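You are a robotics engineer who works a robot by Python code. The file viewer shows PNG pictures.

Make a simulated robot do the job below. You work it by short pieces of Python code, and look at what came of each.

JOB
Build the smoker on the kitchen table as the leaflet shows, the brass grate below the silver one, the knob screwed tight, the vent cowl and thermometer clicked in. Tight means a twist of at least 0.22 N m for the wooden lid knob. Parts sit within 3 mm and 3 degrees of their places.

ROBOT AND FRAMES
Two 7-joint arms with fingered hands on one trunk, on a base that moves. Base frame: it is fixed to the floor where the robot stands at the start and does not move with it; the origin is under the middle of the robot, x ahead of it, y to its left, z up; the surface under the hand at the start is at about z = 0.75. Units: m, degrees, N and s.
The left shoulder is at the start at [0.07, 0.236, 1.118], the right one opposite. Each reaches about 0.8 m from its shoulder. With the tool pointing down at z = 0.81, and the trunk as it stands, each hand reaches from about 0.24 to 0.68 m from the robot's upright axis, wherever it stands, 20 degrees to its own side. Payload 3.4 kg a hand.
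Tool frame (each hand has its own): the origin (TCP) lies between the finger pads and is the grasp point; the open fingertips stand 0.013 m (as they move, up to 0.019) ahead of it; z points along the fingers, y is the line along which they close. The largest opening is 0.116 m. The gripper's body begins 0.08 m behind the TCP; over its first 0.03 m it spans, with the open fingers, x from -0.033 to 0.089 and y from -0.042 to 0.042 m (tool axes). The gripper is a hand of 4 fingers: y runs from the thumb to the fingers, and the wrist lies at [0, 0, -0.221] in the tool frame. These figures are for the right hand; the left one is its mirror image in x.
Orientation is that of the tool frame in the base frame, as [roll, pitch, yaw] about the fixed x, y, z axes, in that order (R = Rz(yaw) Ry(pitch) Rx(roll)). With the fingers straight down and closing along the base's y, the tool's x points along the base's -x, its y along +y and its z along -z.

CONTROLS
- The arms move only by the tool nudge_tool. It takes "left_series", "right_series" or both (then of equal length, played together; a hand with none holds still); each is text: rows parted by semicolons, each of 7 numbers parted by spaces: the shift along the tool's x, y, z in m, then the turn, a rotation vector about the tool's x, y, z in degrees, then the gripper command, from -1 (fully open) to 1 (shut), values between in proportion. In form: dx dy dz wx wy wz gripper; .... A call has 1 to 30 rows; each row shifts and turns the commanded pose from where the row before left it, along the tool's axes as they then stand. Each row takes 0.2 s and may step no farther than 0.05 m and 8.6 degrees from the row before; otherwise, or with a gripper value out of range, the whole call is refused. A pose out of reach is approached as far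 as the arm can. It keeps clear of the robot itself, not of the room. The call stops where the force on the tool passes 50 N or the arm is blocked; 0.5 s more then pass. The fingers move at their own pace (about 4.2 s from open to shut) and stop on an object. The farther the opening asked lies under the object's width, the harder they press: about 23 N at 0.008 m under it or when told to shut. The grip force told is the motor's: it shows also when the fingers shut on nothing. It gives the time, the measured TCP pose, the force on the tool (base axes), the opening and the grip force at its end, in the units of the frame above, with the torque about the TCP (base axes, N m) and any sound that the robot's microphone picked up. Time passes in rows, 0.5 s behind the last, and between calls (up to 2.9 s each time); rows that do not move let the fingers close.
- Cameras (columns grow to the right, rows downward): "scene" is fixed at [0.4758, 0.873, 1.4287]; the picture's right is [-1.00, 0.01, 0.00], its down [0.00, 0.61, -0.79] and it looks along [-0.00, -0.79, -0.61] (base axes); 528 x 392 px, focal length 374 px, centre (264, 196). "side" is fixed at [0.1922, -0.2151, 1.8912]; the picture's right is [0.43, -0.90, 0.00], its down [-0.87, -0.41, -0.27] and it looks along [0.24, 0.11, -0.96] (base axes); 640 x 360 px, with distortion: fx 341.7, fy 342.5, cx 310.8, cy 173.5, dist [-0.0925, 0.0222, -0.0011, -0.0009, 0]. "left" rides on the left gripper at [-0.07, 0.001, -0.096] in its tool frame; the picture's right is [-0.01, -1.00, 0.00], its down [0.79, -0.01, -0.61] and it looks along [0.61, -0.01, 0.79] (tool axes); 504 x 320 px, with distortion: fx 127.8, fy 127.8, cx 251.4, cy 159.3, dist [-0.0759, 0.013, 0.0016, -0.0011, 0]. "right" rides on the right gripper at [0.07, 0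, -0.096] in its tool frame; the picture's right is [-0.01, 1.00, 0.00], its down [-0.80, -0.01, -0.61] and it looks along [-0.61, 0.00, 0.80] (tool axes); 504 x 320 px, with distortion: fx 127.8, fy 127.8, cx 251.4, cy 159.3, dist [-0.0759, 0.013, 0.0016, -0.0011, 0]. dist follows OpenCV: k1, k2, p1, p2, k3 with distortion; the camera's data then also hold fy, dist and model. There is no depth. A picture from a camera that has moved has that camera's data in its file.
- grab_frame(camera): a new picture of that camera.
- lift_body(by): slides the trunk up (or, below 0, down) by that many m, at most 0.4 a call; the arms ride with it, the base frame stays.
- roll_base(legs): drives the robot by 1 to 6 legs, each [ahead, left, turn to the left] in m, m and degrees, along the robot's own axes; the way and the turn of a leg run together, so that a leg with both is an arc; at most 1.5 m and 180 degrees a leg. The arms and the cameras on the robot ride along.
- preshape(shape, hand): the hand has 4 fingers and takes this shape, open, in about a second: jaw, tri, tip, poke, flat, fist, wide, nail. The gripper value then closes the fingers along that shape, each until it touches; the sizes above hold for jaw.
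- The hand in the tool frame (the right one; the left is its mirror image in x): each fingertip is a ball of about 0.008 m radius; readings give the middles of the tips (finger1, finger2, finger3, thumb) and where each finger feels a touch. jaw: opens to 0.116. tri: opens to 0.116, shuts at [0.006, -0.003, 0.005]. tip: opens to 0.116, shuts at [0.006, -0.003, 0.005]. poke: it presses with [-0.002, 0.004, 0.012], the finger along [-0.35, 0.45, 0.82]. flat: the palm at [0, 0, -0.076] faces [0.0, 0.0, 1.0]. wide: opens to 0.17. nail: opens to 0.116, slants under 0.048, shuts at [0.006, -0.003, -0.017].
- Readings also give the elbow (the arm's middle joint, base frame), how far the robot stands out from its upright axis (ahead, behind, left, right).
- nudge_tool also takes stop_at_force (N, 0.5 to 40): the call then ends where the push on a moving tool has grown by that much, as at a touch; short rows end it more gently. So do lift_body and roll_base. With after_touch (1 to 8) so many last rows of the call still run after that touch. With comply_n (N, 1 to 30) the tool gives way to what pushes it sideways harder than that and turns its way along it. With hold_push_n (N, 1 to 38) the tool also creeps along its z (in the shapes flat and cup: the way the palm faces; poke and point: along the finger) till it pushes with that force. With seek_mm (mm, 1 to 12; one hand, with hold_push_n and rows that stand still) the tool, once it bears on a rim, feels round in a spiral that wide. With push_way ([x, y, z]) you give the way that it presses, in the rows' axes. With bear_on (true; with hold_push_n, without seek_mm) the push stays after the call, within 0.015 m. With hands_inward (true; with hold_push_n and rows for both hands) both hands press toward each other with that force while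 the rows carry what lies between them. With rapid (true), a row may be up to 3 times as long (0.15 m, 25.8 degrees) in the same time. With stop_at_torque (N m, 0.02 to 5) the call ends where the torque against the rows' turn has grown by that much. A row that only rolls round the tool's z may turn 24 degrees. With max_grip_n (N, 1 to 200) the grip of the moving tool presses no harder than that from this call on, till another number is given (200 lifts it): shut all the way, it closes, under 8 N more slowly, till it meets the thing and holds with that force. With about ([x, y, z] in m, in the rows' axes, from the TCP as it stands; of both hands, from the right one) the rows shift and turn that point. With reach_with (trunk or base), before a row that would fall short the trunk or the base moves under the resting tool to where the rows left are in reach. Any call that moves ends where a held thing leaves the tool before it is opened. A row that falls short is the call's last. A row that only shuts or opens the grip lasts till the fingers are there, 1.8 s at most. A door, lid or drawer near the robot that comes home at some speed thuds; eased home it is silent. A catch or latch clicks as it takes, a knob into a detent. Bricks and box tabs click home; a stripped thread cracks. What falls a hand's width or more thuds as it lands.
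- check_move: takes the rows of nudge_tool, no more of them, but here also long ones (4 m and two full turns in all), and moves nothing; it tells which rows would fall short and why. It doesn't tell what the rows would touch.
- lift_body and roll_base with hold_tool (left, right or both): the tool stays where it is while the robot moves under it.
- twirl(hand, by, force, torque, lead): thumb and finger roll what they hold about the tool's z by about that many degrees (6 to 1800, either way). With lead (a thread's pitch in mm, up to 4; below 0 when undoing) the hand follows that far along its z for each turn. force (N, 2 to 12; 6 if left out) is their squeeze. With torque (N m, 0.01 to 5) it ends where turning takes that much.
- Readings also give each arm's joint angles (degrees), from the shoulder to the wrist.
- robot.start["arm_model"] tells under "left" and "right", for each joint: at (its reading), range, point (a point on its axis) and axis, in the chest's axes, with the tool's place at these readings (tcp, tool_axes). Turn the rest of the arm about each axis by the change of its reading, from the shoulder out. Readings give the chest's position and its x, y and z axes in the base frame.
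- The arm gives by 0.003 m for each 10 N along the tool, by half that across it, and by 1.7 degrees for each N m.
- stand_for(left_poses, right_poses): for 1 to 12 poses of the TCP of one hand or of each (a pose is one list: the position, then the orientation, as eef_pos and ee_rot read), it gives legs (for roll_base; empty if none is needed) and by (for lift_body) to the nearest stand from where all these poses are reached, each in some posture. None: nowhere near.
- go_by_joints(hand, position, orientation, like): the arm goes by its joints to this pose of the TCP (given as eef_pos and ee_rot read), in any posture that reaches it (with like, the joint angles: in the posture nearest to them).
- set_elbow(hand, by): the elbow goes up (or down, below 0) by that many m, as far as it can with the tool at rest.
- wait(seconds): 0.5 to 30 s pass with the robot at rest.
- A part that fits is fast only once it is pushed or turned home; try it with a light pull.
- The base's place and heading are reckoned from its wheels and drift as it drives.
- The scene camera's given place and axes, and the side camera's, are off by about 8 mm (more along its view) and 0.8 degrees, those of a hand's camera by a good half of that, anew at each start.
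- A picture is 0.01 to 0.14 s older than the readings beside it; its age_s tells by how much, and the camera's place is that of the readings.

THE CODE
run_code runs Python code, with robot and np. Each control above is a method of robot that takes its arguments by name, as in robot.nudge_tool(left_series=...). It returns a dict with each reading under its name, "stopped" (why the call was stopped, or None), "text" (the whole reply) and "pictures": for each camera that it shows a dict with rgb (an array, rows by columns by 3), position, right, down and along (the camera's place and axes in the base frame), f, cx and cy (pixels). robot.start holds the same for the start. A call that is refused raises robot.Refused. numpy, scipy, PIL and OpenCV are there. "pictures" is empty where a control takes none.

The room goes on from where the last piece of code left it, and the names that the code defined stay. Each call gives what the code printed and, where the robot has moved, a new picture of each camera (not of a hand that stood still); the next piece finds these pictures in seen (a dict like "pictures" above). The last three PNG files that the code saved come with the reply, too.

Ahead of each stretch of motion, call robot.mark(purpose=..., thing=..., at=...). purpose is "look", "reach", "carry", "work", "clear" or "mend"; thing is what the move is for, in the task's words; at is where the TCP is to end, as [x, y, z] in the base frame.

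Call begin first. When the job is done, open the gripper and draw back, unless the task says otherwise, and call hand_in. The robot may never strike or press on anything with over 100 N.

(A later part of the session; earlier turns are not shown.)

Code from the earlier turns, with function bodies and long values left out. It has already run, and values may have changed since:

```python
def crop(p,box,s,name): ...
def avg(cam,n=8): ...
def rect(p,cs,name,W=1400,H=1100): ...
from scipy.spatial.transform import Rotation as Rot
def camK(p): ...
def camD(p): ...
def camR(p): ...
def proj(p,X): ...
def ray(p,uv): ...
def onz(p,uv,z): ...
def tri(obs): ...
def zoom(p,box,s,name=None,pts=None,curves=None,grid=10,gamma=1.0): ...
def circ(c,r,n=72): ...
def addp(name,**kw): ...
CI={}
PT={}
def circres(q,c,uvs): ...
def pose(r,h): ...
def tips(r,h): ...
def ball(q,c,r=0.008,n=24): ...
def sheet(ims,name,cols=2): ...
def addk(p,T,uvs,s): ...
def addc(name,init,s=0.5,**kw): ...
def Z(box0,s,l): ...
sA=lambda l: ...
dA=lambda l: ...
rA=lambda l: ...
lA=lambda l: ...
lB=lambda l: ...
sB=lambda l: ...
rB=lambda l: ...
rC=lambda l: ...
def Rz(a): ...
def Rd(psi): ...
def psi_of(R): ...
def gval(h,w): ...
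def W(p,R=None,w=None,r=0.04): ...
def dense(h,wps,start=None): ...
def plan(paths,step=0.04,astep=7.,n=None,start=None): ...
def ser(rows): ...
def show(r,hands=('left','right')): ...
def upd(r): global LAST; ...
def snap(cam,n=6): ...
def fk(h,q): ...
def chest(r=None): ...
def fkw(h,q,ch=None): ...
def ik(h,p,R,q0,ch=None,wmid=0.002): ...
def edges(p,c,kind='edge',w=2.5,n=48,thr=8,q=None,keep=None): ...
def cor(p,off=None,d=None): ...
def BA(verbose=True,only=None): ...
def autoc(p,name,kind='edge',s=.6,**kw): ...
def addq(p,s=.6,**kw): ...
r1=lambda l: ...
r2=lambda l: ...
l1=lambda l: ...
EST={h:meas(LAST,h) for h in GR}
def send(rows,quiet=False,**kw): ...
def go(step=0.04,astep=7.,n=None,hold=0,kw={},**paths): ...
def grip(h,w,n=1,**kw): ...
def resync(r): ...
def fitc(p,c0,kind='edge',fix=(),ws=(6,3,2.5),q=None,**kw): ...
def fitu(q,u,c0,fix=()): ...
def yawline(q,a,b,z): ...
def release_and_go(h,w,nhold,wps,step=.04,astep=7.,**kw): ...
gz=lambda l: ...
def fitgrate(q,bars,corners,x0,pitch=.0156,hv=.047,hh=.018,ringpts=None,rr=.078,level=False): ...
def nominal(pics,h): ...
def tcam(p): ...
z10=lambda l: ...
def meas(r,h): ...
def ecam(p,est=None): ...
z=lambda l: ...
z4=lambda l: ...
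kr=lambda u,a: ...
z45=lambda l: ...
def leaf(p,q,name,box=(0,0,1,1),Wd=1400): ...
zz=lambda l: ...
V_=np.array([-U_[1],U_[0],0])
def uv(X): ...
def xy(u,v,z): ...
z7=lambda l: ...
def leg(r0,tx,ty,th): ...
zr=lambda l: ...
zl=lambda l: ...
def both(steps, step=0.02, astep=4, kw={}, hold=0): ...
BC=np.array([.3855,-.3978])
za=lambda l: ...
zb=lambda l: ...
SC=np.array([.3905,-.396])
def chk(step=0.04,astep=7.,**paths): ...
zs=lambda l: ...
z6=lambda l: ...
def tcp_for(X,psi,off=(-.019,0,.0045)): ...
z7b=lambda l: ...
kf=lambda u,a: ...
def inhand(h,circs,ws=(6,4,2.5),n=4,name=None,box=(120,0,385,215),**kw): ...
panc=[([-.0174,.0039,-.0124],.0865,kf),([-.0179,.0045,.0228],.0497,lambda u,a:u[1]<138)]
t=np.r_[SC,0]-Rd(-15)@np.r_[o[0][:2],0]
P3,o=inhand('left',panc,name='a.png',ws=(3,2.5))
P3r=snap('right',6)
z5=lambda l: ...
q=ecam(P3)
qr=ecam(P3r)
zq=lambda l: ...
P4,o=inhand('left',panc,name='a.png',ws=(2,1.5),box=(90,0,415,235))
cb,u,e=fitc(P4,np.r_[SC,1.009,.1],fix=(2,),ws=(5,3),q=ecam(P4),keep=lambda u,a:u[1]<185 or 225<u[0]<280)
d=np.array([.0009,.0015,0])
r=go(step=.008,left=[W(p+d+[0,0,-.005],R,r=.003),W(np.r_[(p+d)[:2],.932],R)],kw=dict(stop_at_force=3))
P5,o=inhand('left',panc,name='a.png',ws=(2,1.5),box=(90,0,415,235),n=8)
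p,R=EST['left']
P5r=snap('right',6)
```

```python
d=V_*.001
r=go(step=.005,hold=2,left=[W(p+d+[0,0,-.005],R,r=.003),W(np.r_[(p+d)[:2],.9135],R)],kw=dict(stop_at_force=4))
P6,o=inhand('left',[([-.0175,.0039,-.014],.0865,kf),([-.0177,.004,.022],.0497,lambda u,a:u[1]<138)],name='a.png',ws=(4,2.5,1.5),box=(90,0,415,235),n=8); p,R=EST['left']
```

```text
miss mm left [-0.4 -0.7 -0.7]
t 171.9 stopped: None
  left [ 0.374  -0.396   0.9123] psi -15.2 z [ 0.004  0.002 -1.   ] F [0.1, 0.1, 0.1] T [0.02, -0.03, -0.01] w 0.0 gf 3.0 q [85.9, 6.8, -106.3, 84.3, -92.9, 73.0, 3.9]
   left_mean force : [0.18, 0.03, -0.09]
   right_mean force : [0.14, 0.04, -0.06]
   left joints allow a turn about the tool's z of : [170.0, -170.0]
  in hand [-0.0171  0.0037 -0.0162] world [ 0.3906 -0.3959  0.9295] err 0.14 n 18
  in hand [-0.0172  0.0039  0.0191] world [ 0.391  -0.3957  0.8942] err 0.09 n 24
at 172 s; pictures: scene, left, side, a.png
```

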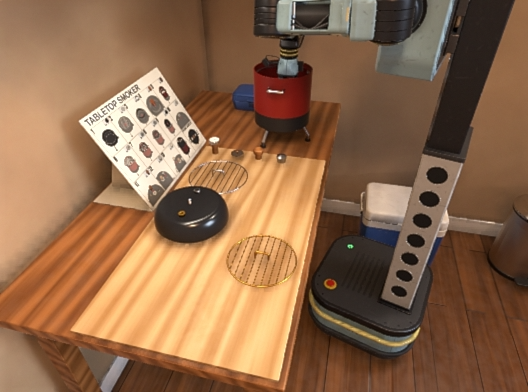

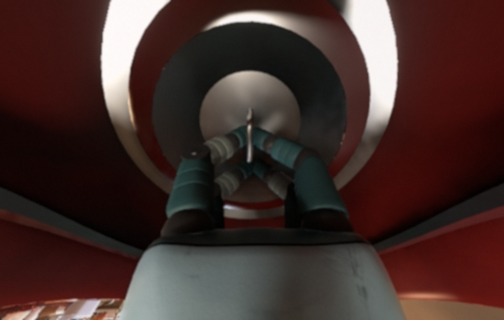

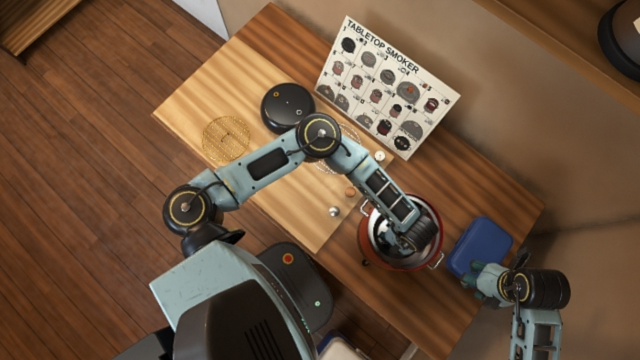

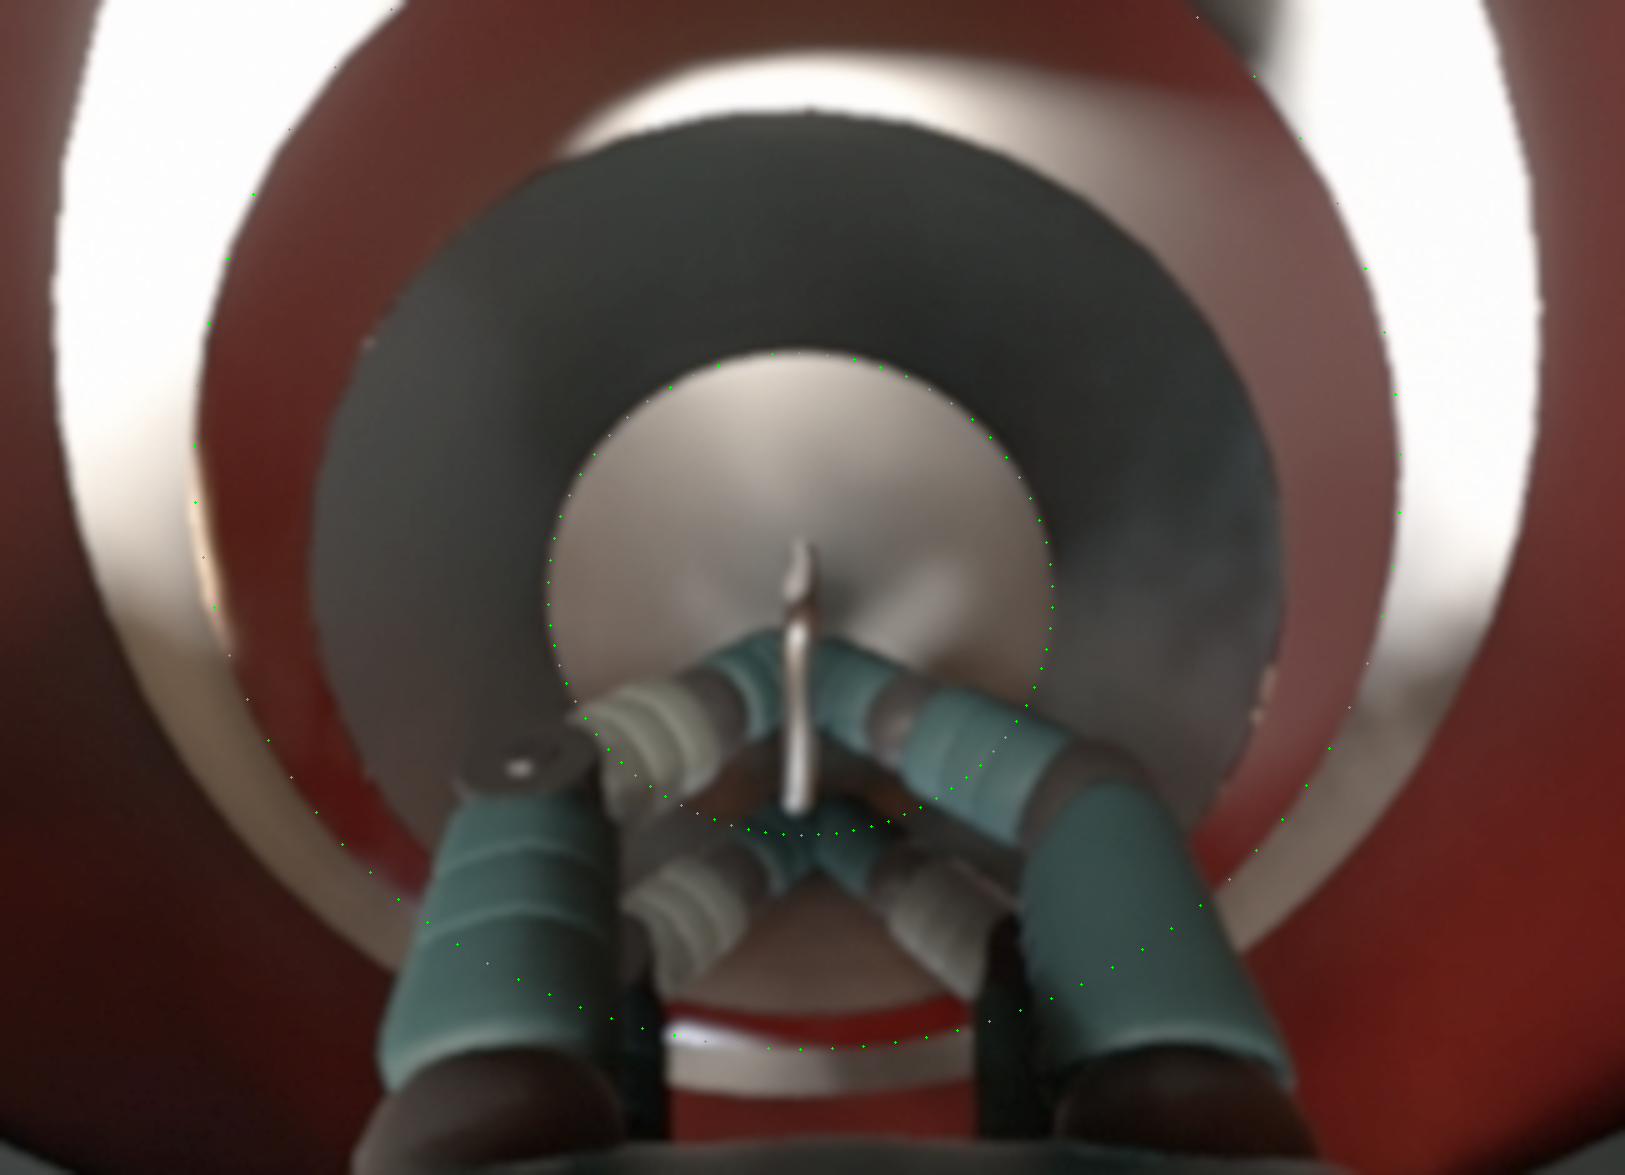

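```python
robot.mark(purpose='clear',thing='water pan',at=[p[0],p[1],1.05])
r=grip('left',.026,1); print(r['left_fingertips'])
P7,o=inhand('left',[([-.0171,.0037,-.016],.0865,kf),([-.0172,.004,.019],.0497,lambda u,a:u[1]<128)],ws=(3,2,1.5),n=4); p,R=EST['left']
bh=CI['brass'][:3]+[.0035,.0015,0]; t=tcp_for([bh[0],bh[1],.781],-13)
robot.mark(purpose='reach',thing='brass grate, by its handle',at=t.round(3).tolist())
r=go(step=.045,left=[W([p[0],p[1],1.065],R,r=.045),W([t[0],t[1]-.03,.97],-13,.016,r=.13),W([t[0],t[1],.812],-13)])
B1=snap('left',8); q=ecam(B1); zoom(q,(140,10,370,200),5,'a.png',grid=0,curves=[circ(bh,.0833)],pts=[PT['brh1']+[.0035,.0015,0],PT['brh2']+[.0035,.0015,0]])
s_=snap('side',4); zoom(cor(s_),(355,185,465,290),8,'b.png',curves=[circ(np.r_[BC,1.008],.0995),circ(np.r_[BC,.894],.0497)],gamma=.7,grid=0)
```

```text
miss mm left [-0.2 -0.4 -0.3]
t 173.2 stopped: None
  left [ 0.374  -0.396   0.9124] psi -15.2 z [ 0.004  0.002 -1.   ] F [-0.2, 0.4, 0.1] T [-0.01, 0.0, -0.01] w 0.0289 gf 0.1 q [86.0, 6.8, -106.3, 84.3, -92.9, 73.0, 3.9]
   left_mean force : [-0.14, -0.15, 0.02]
   right_mean force : [0.06, 0.04, -0.01]
   left joints allow a turn about the tool's z of : [170.0, -170.0]
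[[-0.0192, 0.0223, 0.0043], [0.0189, 0.0222, 0.0041], [0.0189, -0.0222, 0.0052], [-0.0186, -0.0217, 0.0039]]
  in hand [-0.0171  0.0037 -0.0161] world [ 0.3905 -0.3961  0.9293] err 0.12 n 17
  in hand [-0.0172  0.0039  0.0193] world [ 0.3909 -0.3959  0.8939] err 0.08 n 23
  miss mm left [ -32.3 -288.   196.3]
t 176.4 stopped: None
  left [ 0.4225 -0.0469  1.0076] psi -13.7 z [-0.005  0.001 -1.   ] F [0.6, -0.6, 0.4] T [0.01, -0.02, 0.0] w 0.0161 gf 0.1 q [98.7, 91.8, -104.3, 144.1, -94.6, 86.9, -20.8]
   left hand out of reach, approached as far as the arm can : row 13 (row 13: joint 4 at its end (1 is at the shoulder); short by 0.032 m and 0.0 degrees)
   left joints allow a turn about the tool's z of : [150.0, -190.0]
at 176 s; pictures: scene, left, side, a.png, b.png
```

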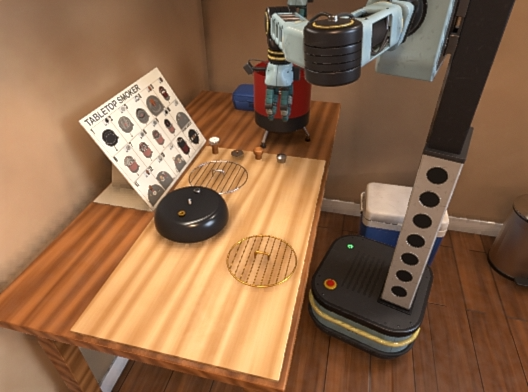

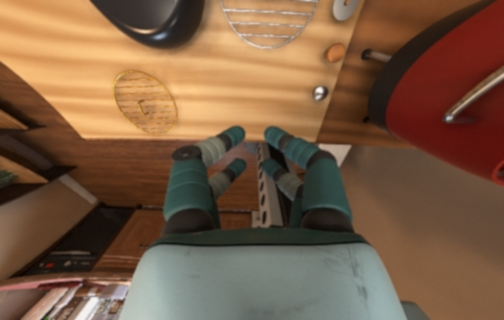

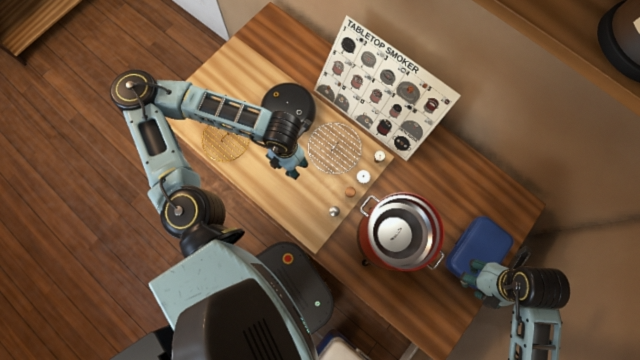

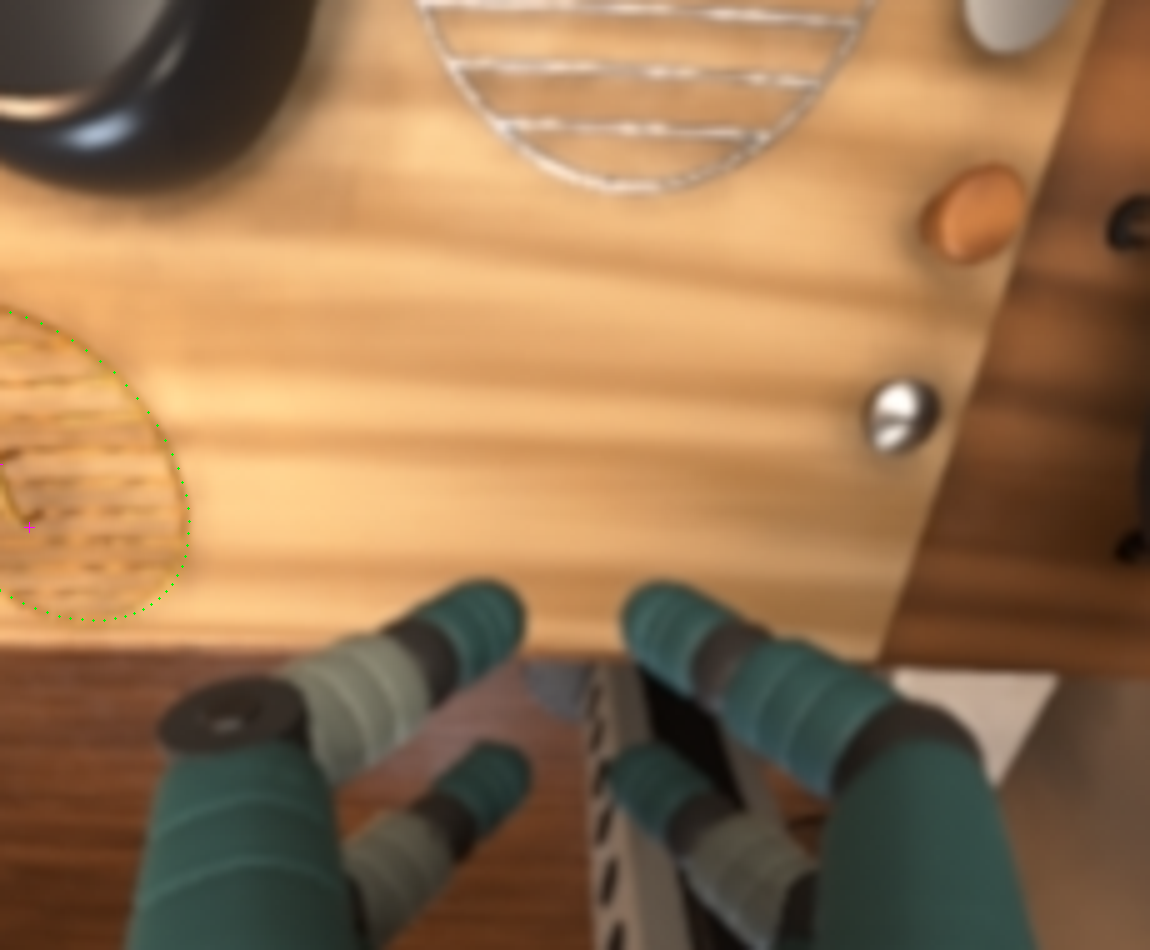

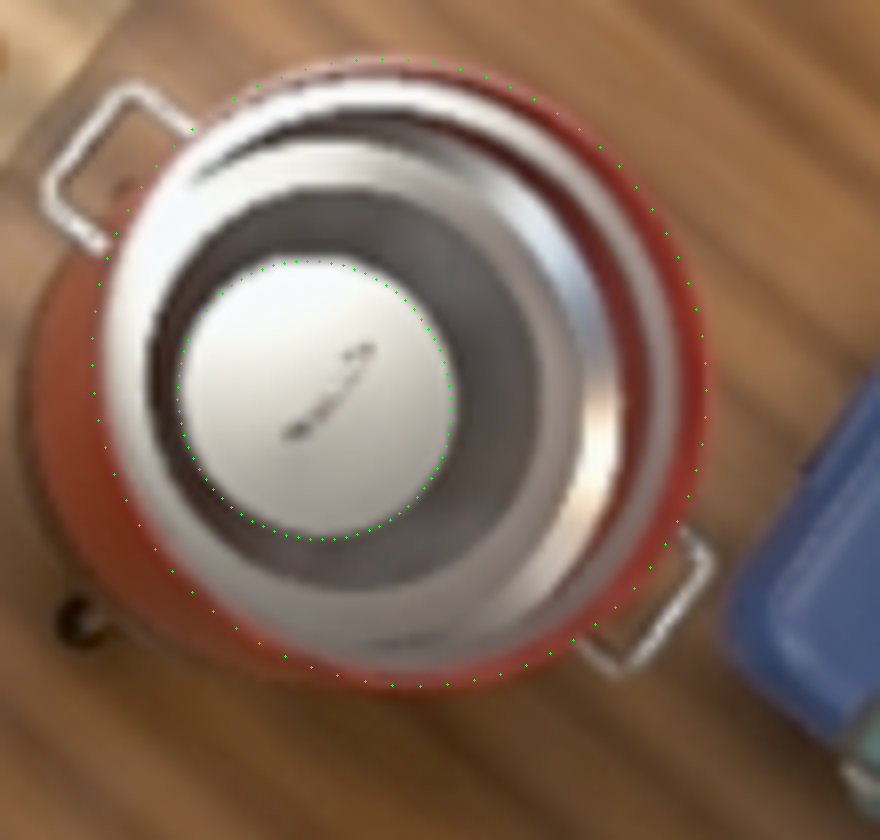

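```python
def reach_ok(rows):
    # thin long paths so that one check covers them
    t=robot.check_move(**{h+'_series':ser(x) for h,x in rows.items()})['text']
    if 'every row is in reach' not in t: print('\n'.join(l for l in t.split('\n') if 'fingertips' not in l)); return False
    return True
def gos(step=.04,astep=7.,**k):
    paths={h:k[h] for h in('left','right') if h in k}; s=1
    while True:
        rows=plan(paths,step*s,astep*s,start=EST)
        if len(next(iter(rows.values())))<=30: break
        s*=1.3
    if not reach_ok(rows): raise RuntimeError('not in reach')
    return go(step,astep,**k)
r=gos(left=[W(xy(.43,.16,.97),-13,r=.1),W([t[0],t[1],.87],-13,r=.06),W([t[0],t[1],.812],-13)])
B1=snap('left',8); q=ecam(B1)
cg,u,e=fitc(B1,np.r_[bh,.0833],'yellow',fix=(3,),ws=(4,3,2),q=q,keep=lambda u,a:u[1]<125 or 238<u[0]<270,thr=2); print(cg,e,len(u))
zoom(q,(140,10,370,200),5,'a.png',grid=0,curves=[circ(cg[:3],.0833)],pts=[PT['brh1']+[.0035,.0015,0],PT['brh2']+[.0035,.0015,0]])
```

```text
miss mm left [ 2.9 -5.   1.9]
t 180.2 stopped: None
  left [0.4576 0.2359 0.8135] psi -13.4 z [ 0.002 -0.    -1.   ] F [-0.3, 0.3, 0.1] T [-0.02, -0.03, 0.01] w 0.0161 gf 0.0 q [94.5, 120.0, -133.1, 105.2, -104.7, 53.0, -81.9]
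   left joints allow a turn about the tool's z of : [90.0, -270.0]
[0.4738 0.2367 0.7592 0.0833] 0.2722764313862205 28
at 180 s; pictures: scene, left, side, a.png
```

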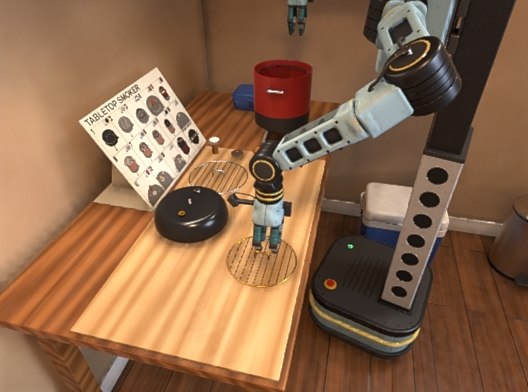

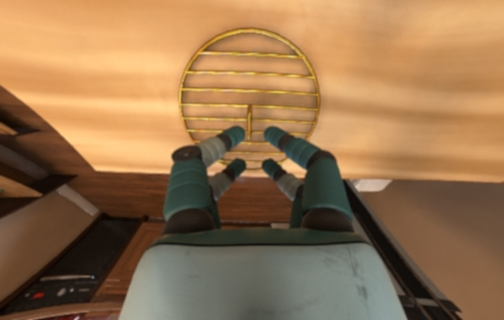

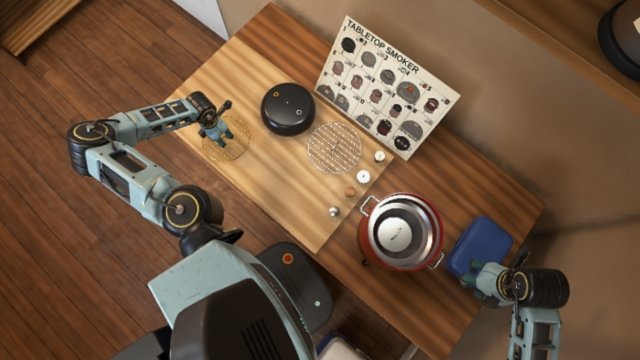

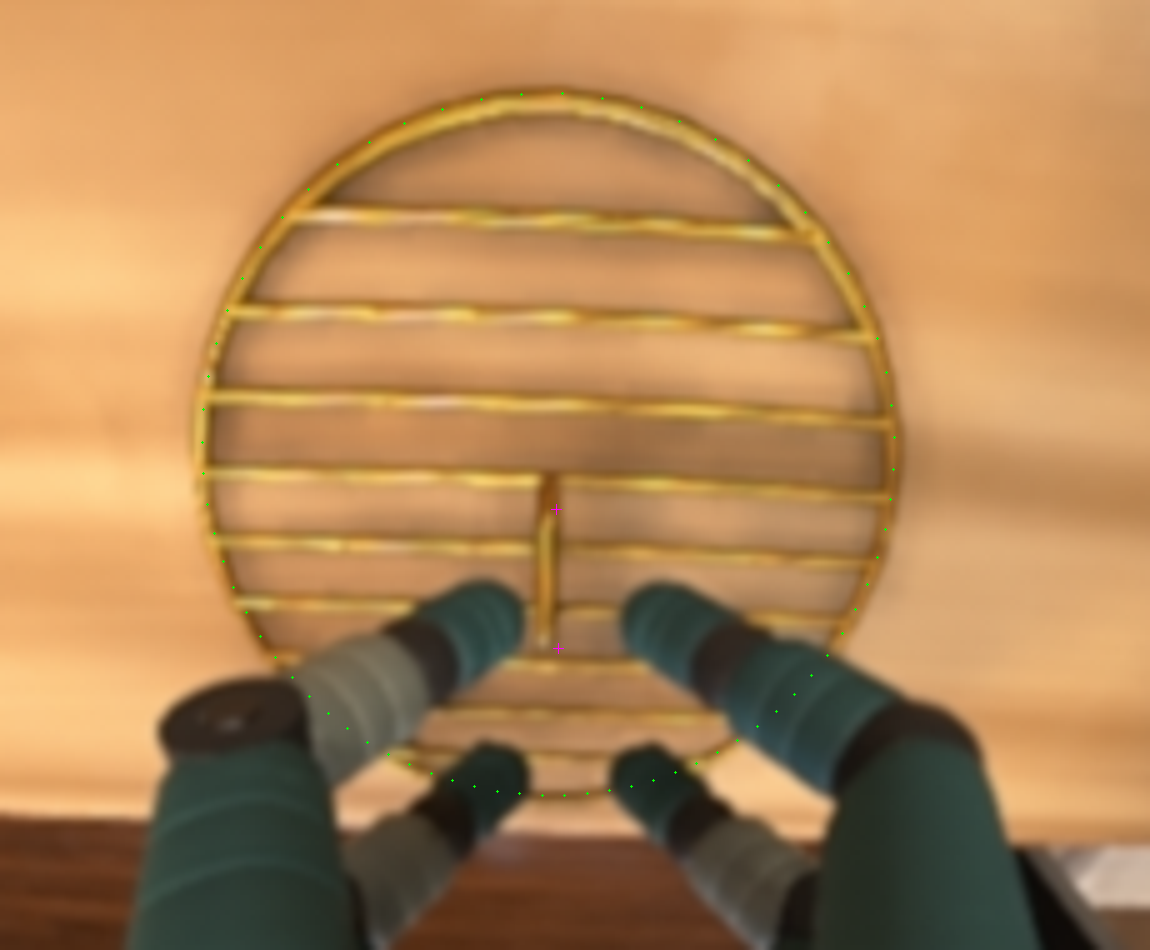

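```python
z5=lambda l:Z((140,10),5,l)
bars={4:[(300,215),(805,237)],3:[(238,311),(865,337)],2:[(215,396),(882,425)],1:[(212,472),(882,497)],0:[(225,541),(865,563)],-1:[(245,603),(835,621)],-2:[(280,660),(630,666)],-3:[(450,712),(715,718)],-4:[(410,753),(610,757)]}
g=fitgrate(q,{k:z5(v) for k,v in bars.items()},dict(zip([(1,0),(-1,0)],z5([(548,505),(544,642)]))),[.474,.237,.76,0,0,-15],ringpts=z5([(202,440),(893,450),(550,103),(555,795),(291,212),(815,238),(230,310),(873,338),(237,603),(845,622),(395,755)]),rr=.0833,pitch=.01666,hh=.021,level=True)
t=tcp_for([g[0],g[1],g[2]+g[6]-.0003],g[5]); print(t)
r=go(step=.012,left=[W(t+[0,0,.013],g[5]),W(t,g[5])])
B2=snap('left',8); q=ecam(B2); zoom(q,(140,0,370,210),5,'a.png',grid=0)
```

```text
grate [  0.4724   0.2375   0.7591   0.0025  -0.0219 -14.8746   0.02  ] rms 0.43
[0.454  0.2424 0.7832]
  miss mm left [ 0.3 -0.1 -1.5]
t 181.9 stopped: None
  left [0.4543 0.2414 0.7811] psi -14.8 z [-0.    -0.002 -1.   ] F [0.1, 0.4, -1.0] T [0.0, -0.02, 0.02] w 0.0161 gf 0.1 q [85.5, 111.0, -135.6, 99.9, -98.9, 40.8, -82.0]
   left joints allow a turn about the tool's z of : [90.0, -270.0]
at 182 s; pictures: scene, left, side, a.png
```

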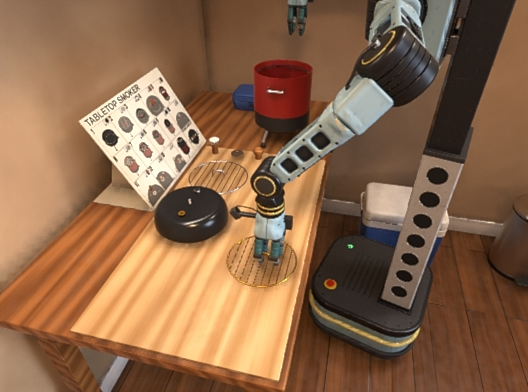

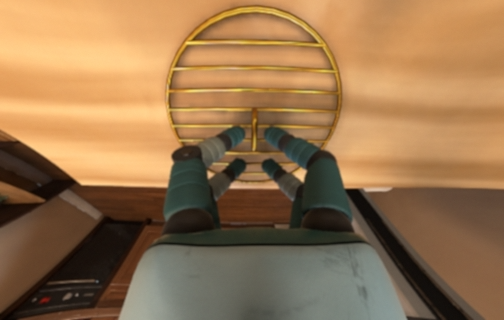

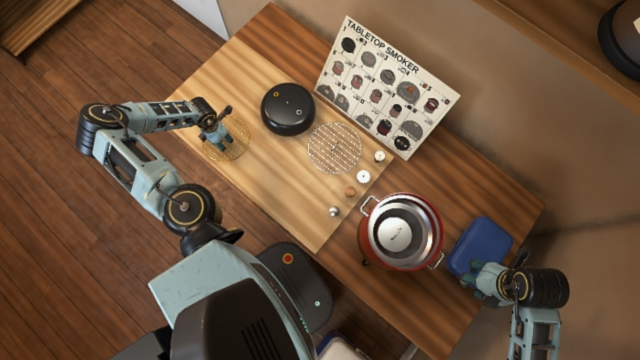

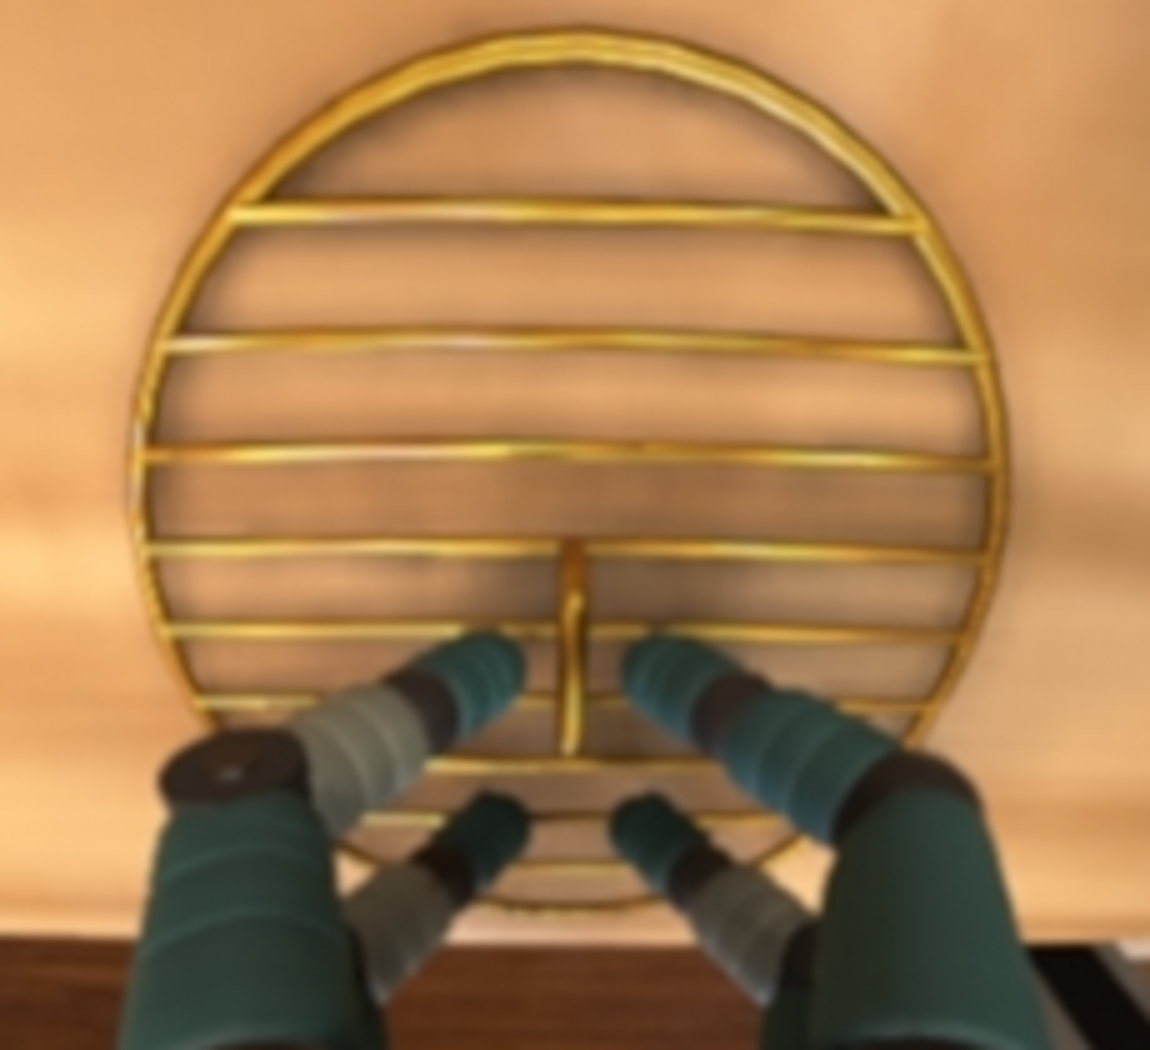

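```python
z5=lambda l:Z((140,0),5,l); p,R=EST['left']
bars={4:[(245,214),(905,225)],3:[(170,345),(975,358)],2:[(150,455),(988,467)],1:[(155,550),(982,559)],0:[(175,631),(955,638)],-1:[(205,702),(920,710)],-2:[(440,765),(700,767)],-3:[(370,819),(770,821)],-4:[(520,866),(620,867)]}
g=fitgrate(q,{k:z5(v) for k,v in bars.items()},dict(zip([(1,0),(-1,0)],z5([(573,592),(570,752)]))),[.474,.237,.76,0,0,-15],ringpts=z5([(139,480),(999,490),(575,46),(570,911),(234,211),(917,225),(162,345),(984,357),(197,702),(930,711),(345,858),(790,853)]),rr=.0833,pitch=.01666,hh=.021,level=True)
hb=R.T@(g[:3]+[0,0,g[6]]-p); print('bar in tool',hb)
if -.003<hb[2]<.006 and abs(hb[0]+.019)<.0025:
    r=grip('left',0,2); print(r['left_fingertips'])
    robot.mark(purpose='carry',thing='brass grate onto the water pan',at=[.372,-.391,.954])
    r=go(step=.015,hold=2,left=[W(p+[0,0,.035],R)]); print(r['left_fingertips'])
    kg=lambda u,a:u[1]<135 or 238<u[0]<270
    B3,o=inhand('left',[([-.019,0,.022],.0833,kg)],kind='yellow',thr=2,name='a.png')
```

```text
grate [  0.473    0.2375   0.7609   0.0047  -0.0243 -14.8541   0.0214] rms 0.46
bar in tool [-0.0195  0.0001  0.0004]
  miss mm left [ 0.2  0.3 -0.8]
t 183.3 stopped: None
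  left [0.4539 0.2427 0.7817] psi -14.8 z [-0.002 -0.001 -1.   ] F [-0.8, 0.3, 0.0] T [0.01, 0.04, 0.0] w 0.0 gf 22.9 q [85.5, 110.8, -135.7, 99.8, -98.8, 40.7, -82.0]
   left_mean force : [-0.02, 0.01, -0.14]
   left_touch : [[-0.0191, 0.002, -0.0012], None, None, [-0.0186, -0.002, -0.001]]
   right_mean force : [0.02, 0.11, -0.17]
   left joints allow a turn about the tool's z of : [90.0, -270.0]
[[-0.019, 0.0012, 0.0005], [0.0192, 0.0044, 0.0049], [0.019, -0.0049, 0.0035], [-0.0186, -0.0004, 0.0013]]
  miss mm left [-1.7  0.1 -0.8]
t 184.8 stopped: None
  left [0.4522 0.2417 0.8169] psi -14.8 z [-0.    -0.002 -1.   ] F [0.2, -0.4, -1.0] T [-0.02, 0.04, -0.03] w 0.0 gf 23.1 q [80.9, 116.3, -126.4, 105.1, -99.1, 46.1, -83.2]
   left_mean force : [-0.03, -0.11, -0.93]
   left_touch : [[-0.0191, 0.002, -0.0009], None, None, [-0.0181, -0.0017, -0.0008]]
   right_mean force : [-0.17, 0.05, 0.12]
   left joints allow a turn about the tool's z of : [90.0, -260.0]
[[-0.019, 0.0012, 0.0005], [0.0192, 0.0044, 0.0049], [0.019, -0.0049, 0.0035], [-0.0186, -0.0004, 0.0013]]
  in hand [-0.0222 -0.0001  0.0234] world [0.4749 0.2365 0.7939] err 0.95 n 23
at 185 s; pictures: scene, left, side, a.png
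```

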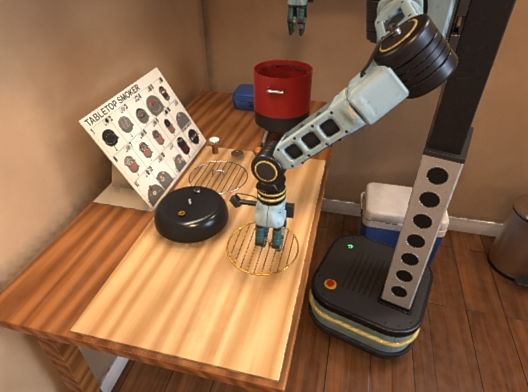

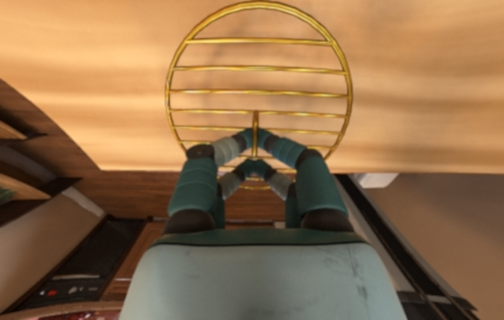

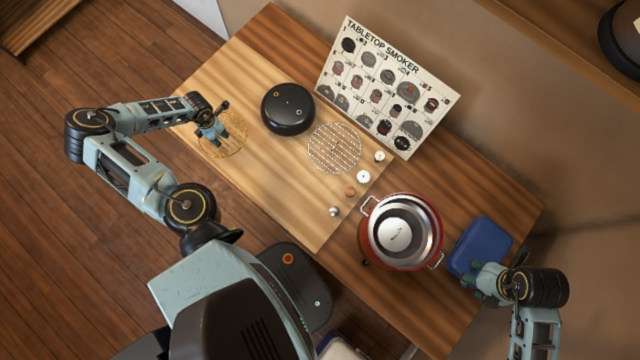

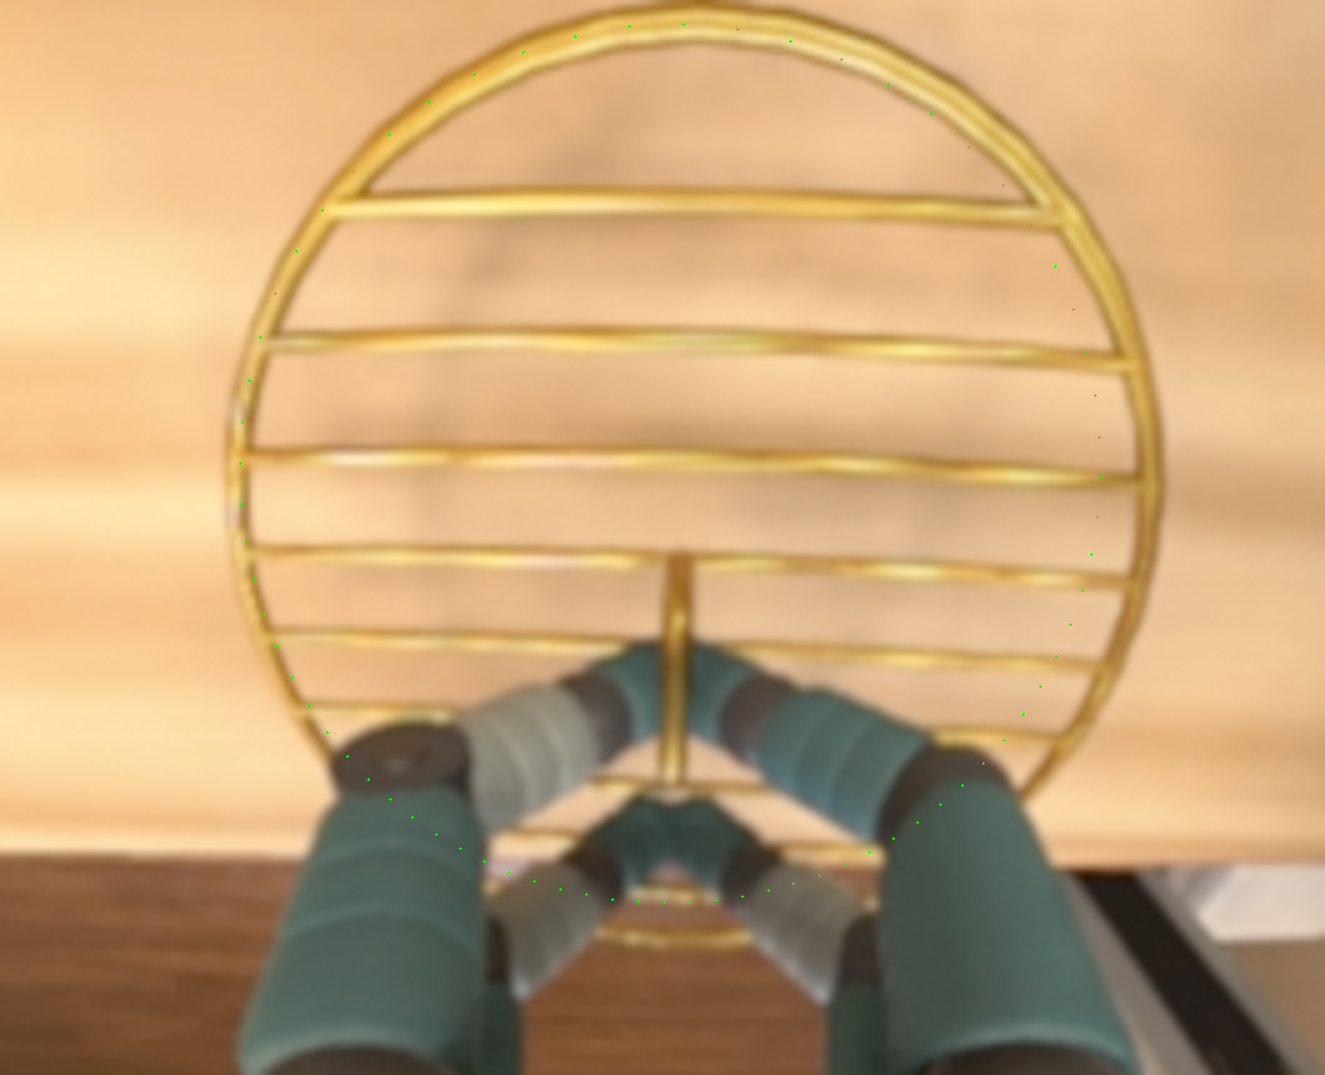

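```python
z5=lambda l:Z((120,0),5,l); p,R=EST['left']; q=ecam(B3)
bars={4:[(345,209),(1050,215)],3:[(275,344),(1115,364)],2:[(252,458),(1135,483)],1:[(255,554),(1122,583)],0:[(280,638),(1095,667)],-1:[(310,711),(1055,739)],-2:[(600,781),(760,786)],-3:[(515,835),(870,853)],-4:[(630,892),(715,896)]}
g=fitgrate(q,{k:z5(v) for k,v in bars.items()},dict(zip([(1,0),(-1,0)],z5([(677,612),(673,782)]))),[.474,.237,.8,0,0,-15],ringpts=z5([(237,490),(1152,490),(700,23),(675,940),(335,207),(1063,213),(264,343),(1130,364),(300,711),(1066,739),(485,890),(875,903)]),rr=.0833,pitch=.01666,hh=.0212)
def inh(g,h='left'):
    p,R=EST[h]; return R.T@(g[:3]-p),R.T@Rot.from_euler('xyz',g[3:6],degrees=True).as_matrix()
def hand_for(ih,X,yaw=-15):
    R=Rz(yaw)@ih[1].T; return np.array(X)-R@ih[0],R
IB=inh(g); print(IB[0],hand_for(IB,np.r_[SC,1.0]))
```

```text
grate [  0.4716   0.2358   0.8036  -3.2141  -0.1305 -14.9392   0.0222] rms 0.46
[-0.0193 -0.0017  0.0137] (array([ 0.3722, -0.3901,  1.0138]), array([[-0.9665,  0.2565,  0.012 ],
       [ 0.2568,  0.965 ,  0.0537],
       [ 0.0022,  0.055 , -0.9985]]))
at 185 s; pictures: none, as the robot has not moved
```

```python
t=np.r_[SC,0]-Rd(-15)@np.array([-.0193,-.001,0])
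r=gos(step=.036,left=[W(xy(.45,.25,1.02),-15,r=.14),W(xy(.48,0,1.06),-15,r=.1),W([t[0],t[1],1.06],-15,r=.025),W([t[0],t[1],1.02],-15)]); print(r['left_fingertips'])
B4=snap('left',8); q=ecam(B4)
cb,u,e=fitc(B4,np.r_[SC,1.009,.1],fix=(3,),ws=(5,3),q=q,keep=lambda u,a:u[1]<150 or 232<u[0]<275); print('barrel',cb,e,len(u))
zoom(q,(120,0,385,215),5,'a.png',grid=0,gamma=.7,curves=[circ(cb[:3],.1)])
```

```text
miss mm left [ 0.5  1.1 -1.3]
t 191.1 stopped: None
  left [ 0.372  -0.3888  1.0184] psi -14.8 z [ 0.002 -0.    -1.   ] F [-0.1, -0.7, -1.1] T [0.01, 0.03, 0.01] w 0.0 gf 23.1 q [87.5, 11.3, -89.4, 91.0, -92.6, 90.1, 5.4]
   left_touch : [[-0.0196, 0.0031, -0.0011], None, None, [-0.0192, -0.0019, -0.0012]]
   left joints allow a turn about the tool's z of : [170.0, -170.0]
[[-0.019, 0.0012, 0.0005], [0.0192, 0.0044, 0.0049], [0.019, -0.0049, 0.0035], [-0.0186, -0.0004, 0.0013]]
barrel [ 0.3916 -0.397   1.0091  0.1   ] 0.3869273525834393 23
at 191 s; pictures: scene, left, side, a.png
```

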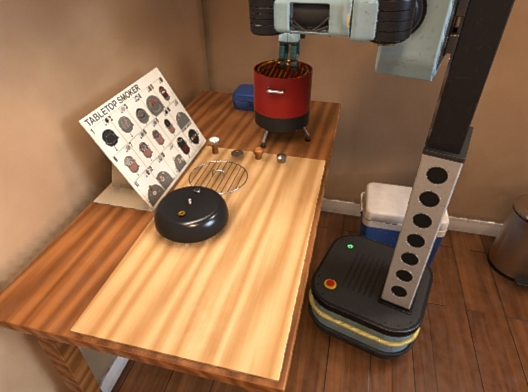

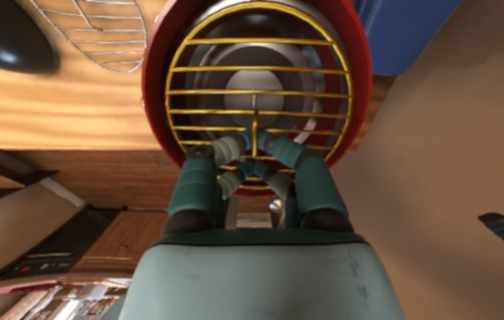

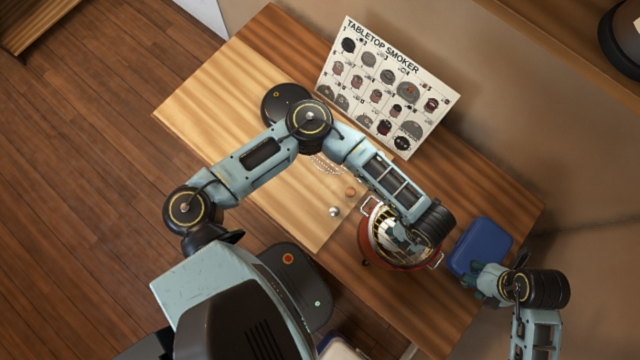

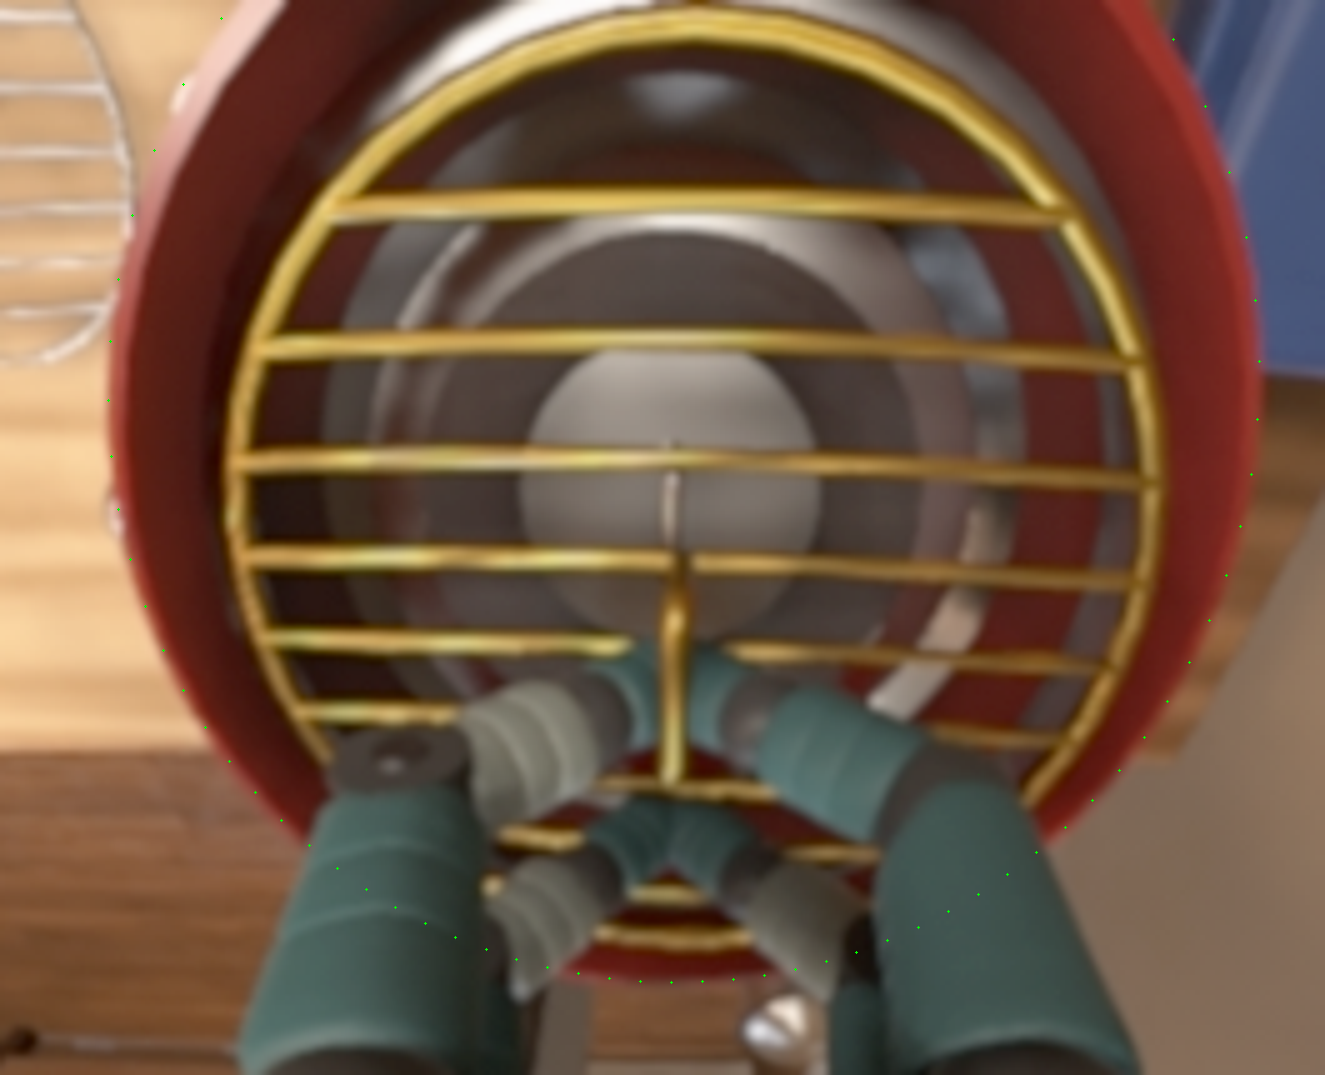

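```python
a,Ra=hand_for(IB,[.3914,-.3968,.995]); b,_=hand_for(IB,[.3914,-.3968,.937])
r=go(step=.008,astep=2,left=[W(a,Ra,r=.004),W(b,Ra)],kw=dict(stop_at_force=3))
B5=snap('left',10); q=ecam(B5); p,R=EST['left']; gc=p+R@IB[0]; print('grate',gc)
c2,u,e=fitc(B5,np.r_[SC,.894,.0497],fix=(3,),ws=(3,2),q=q,thr=3,keep=lambda u,a:u[1]<130); print('pan floor',c2,e,len(u))
zoom(q,(120,0,385,215),5,'a.png',grid=0,gamma=.7,curves=[circ(c2[:3],.0497),circ(np.r_[c2[:2],c2[2]+.0355],.0865)])
```

```text
miss mm left [ 1.3  0.8 -0.1]
t 194.7 stopped: None
  left [ 0.3747 -0.3902  0.9514] psi -14.7 z [ 0.018  0.053 -0.998] F [0.0, 0.1, -0.5] T [0.0, -0.01, -0.01] w 0.0 gf 23.2 q [82.3, 7.7, -95.4, 85.2, -97.3, 86.2, 4.1]
   left_touch : [[-0.0187, 0.0025, -0.0019], None, None, [-0.0191, -0.0022, -0.0002]]
   left joints allow a turn about the tool's z of : [170.0, -170.0]
grate [ 0.3919 -0.3965  0.937 ]
pan floor [ 0.3903 -0.3962  0.894   0.0497] 0.19298657311399253 28
at 195 s; pictures: scene, left, side, a.png
```

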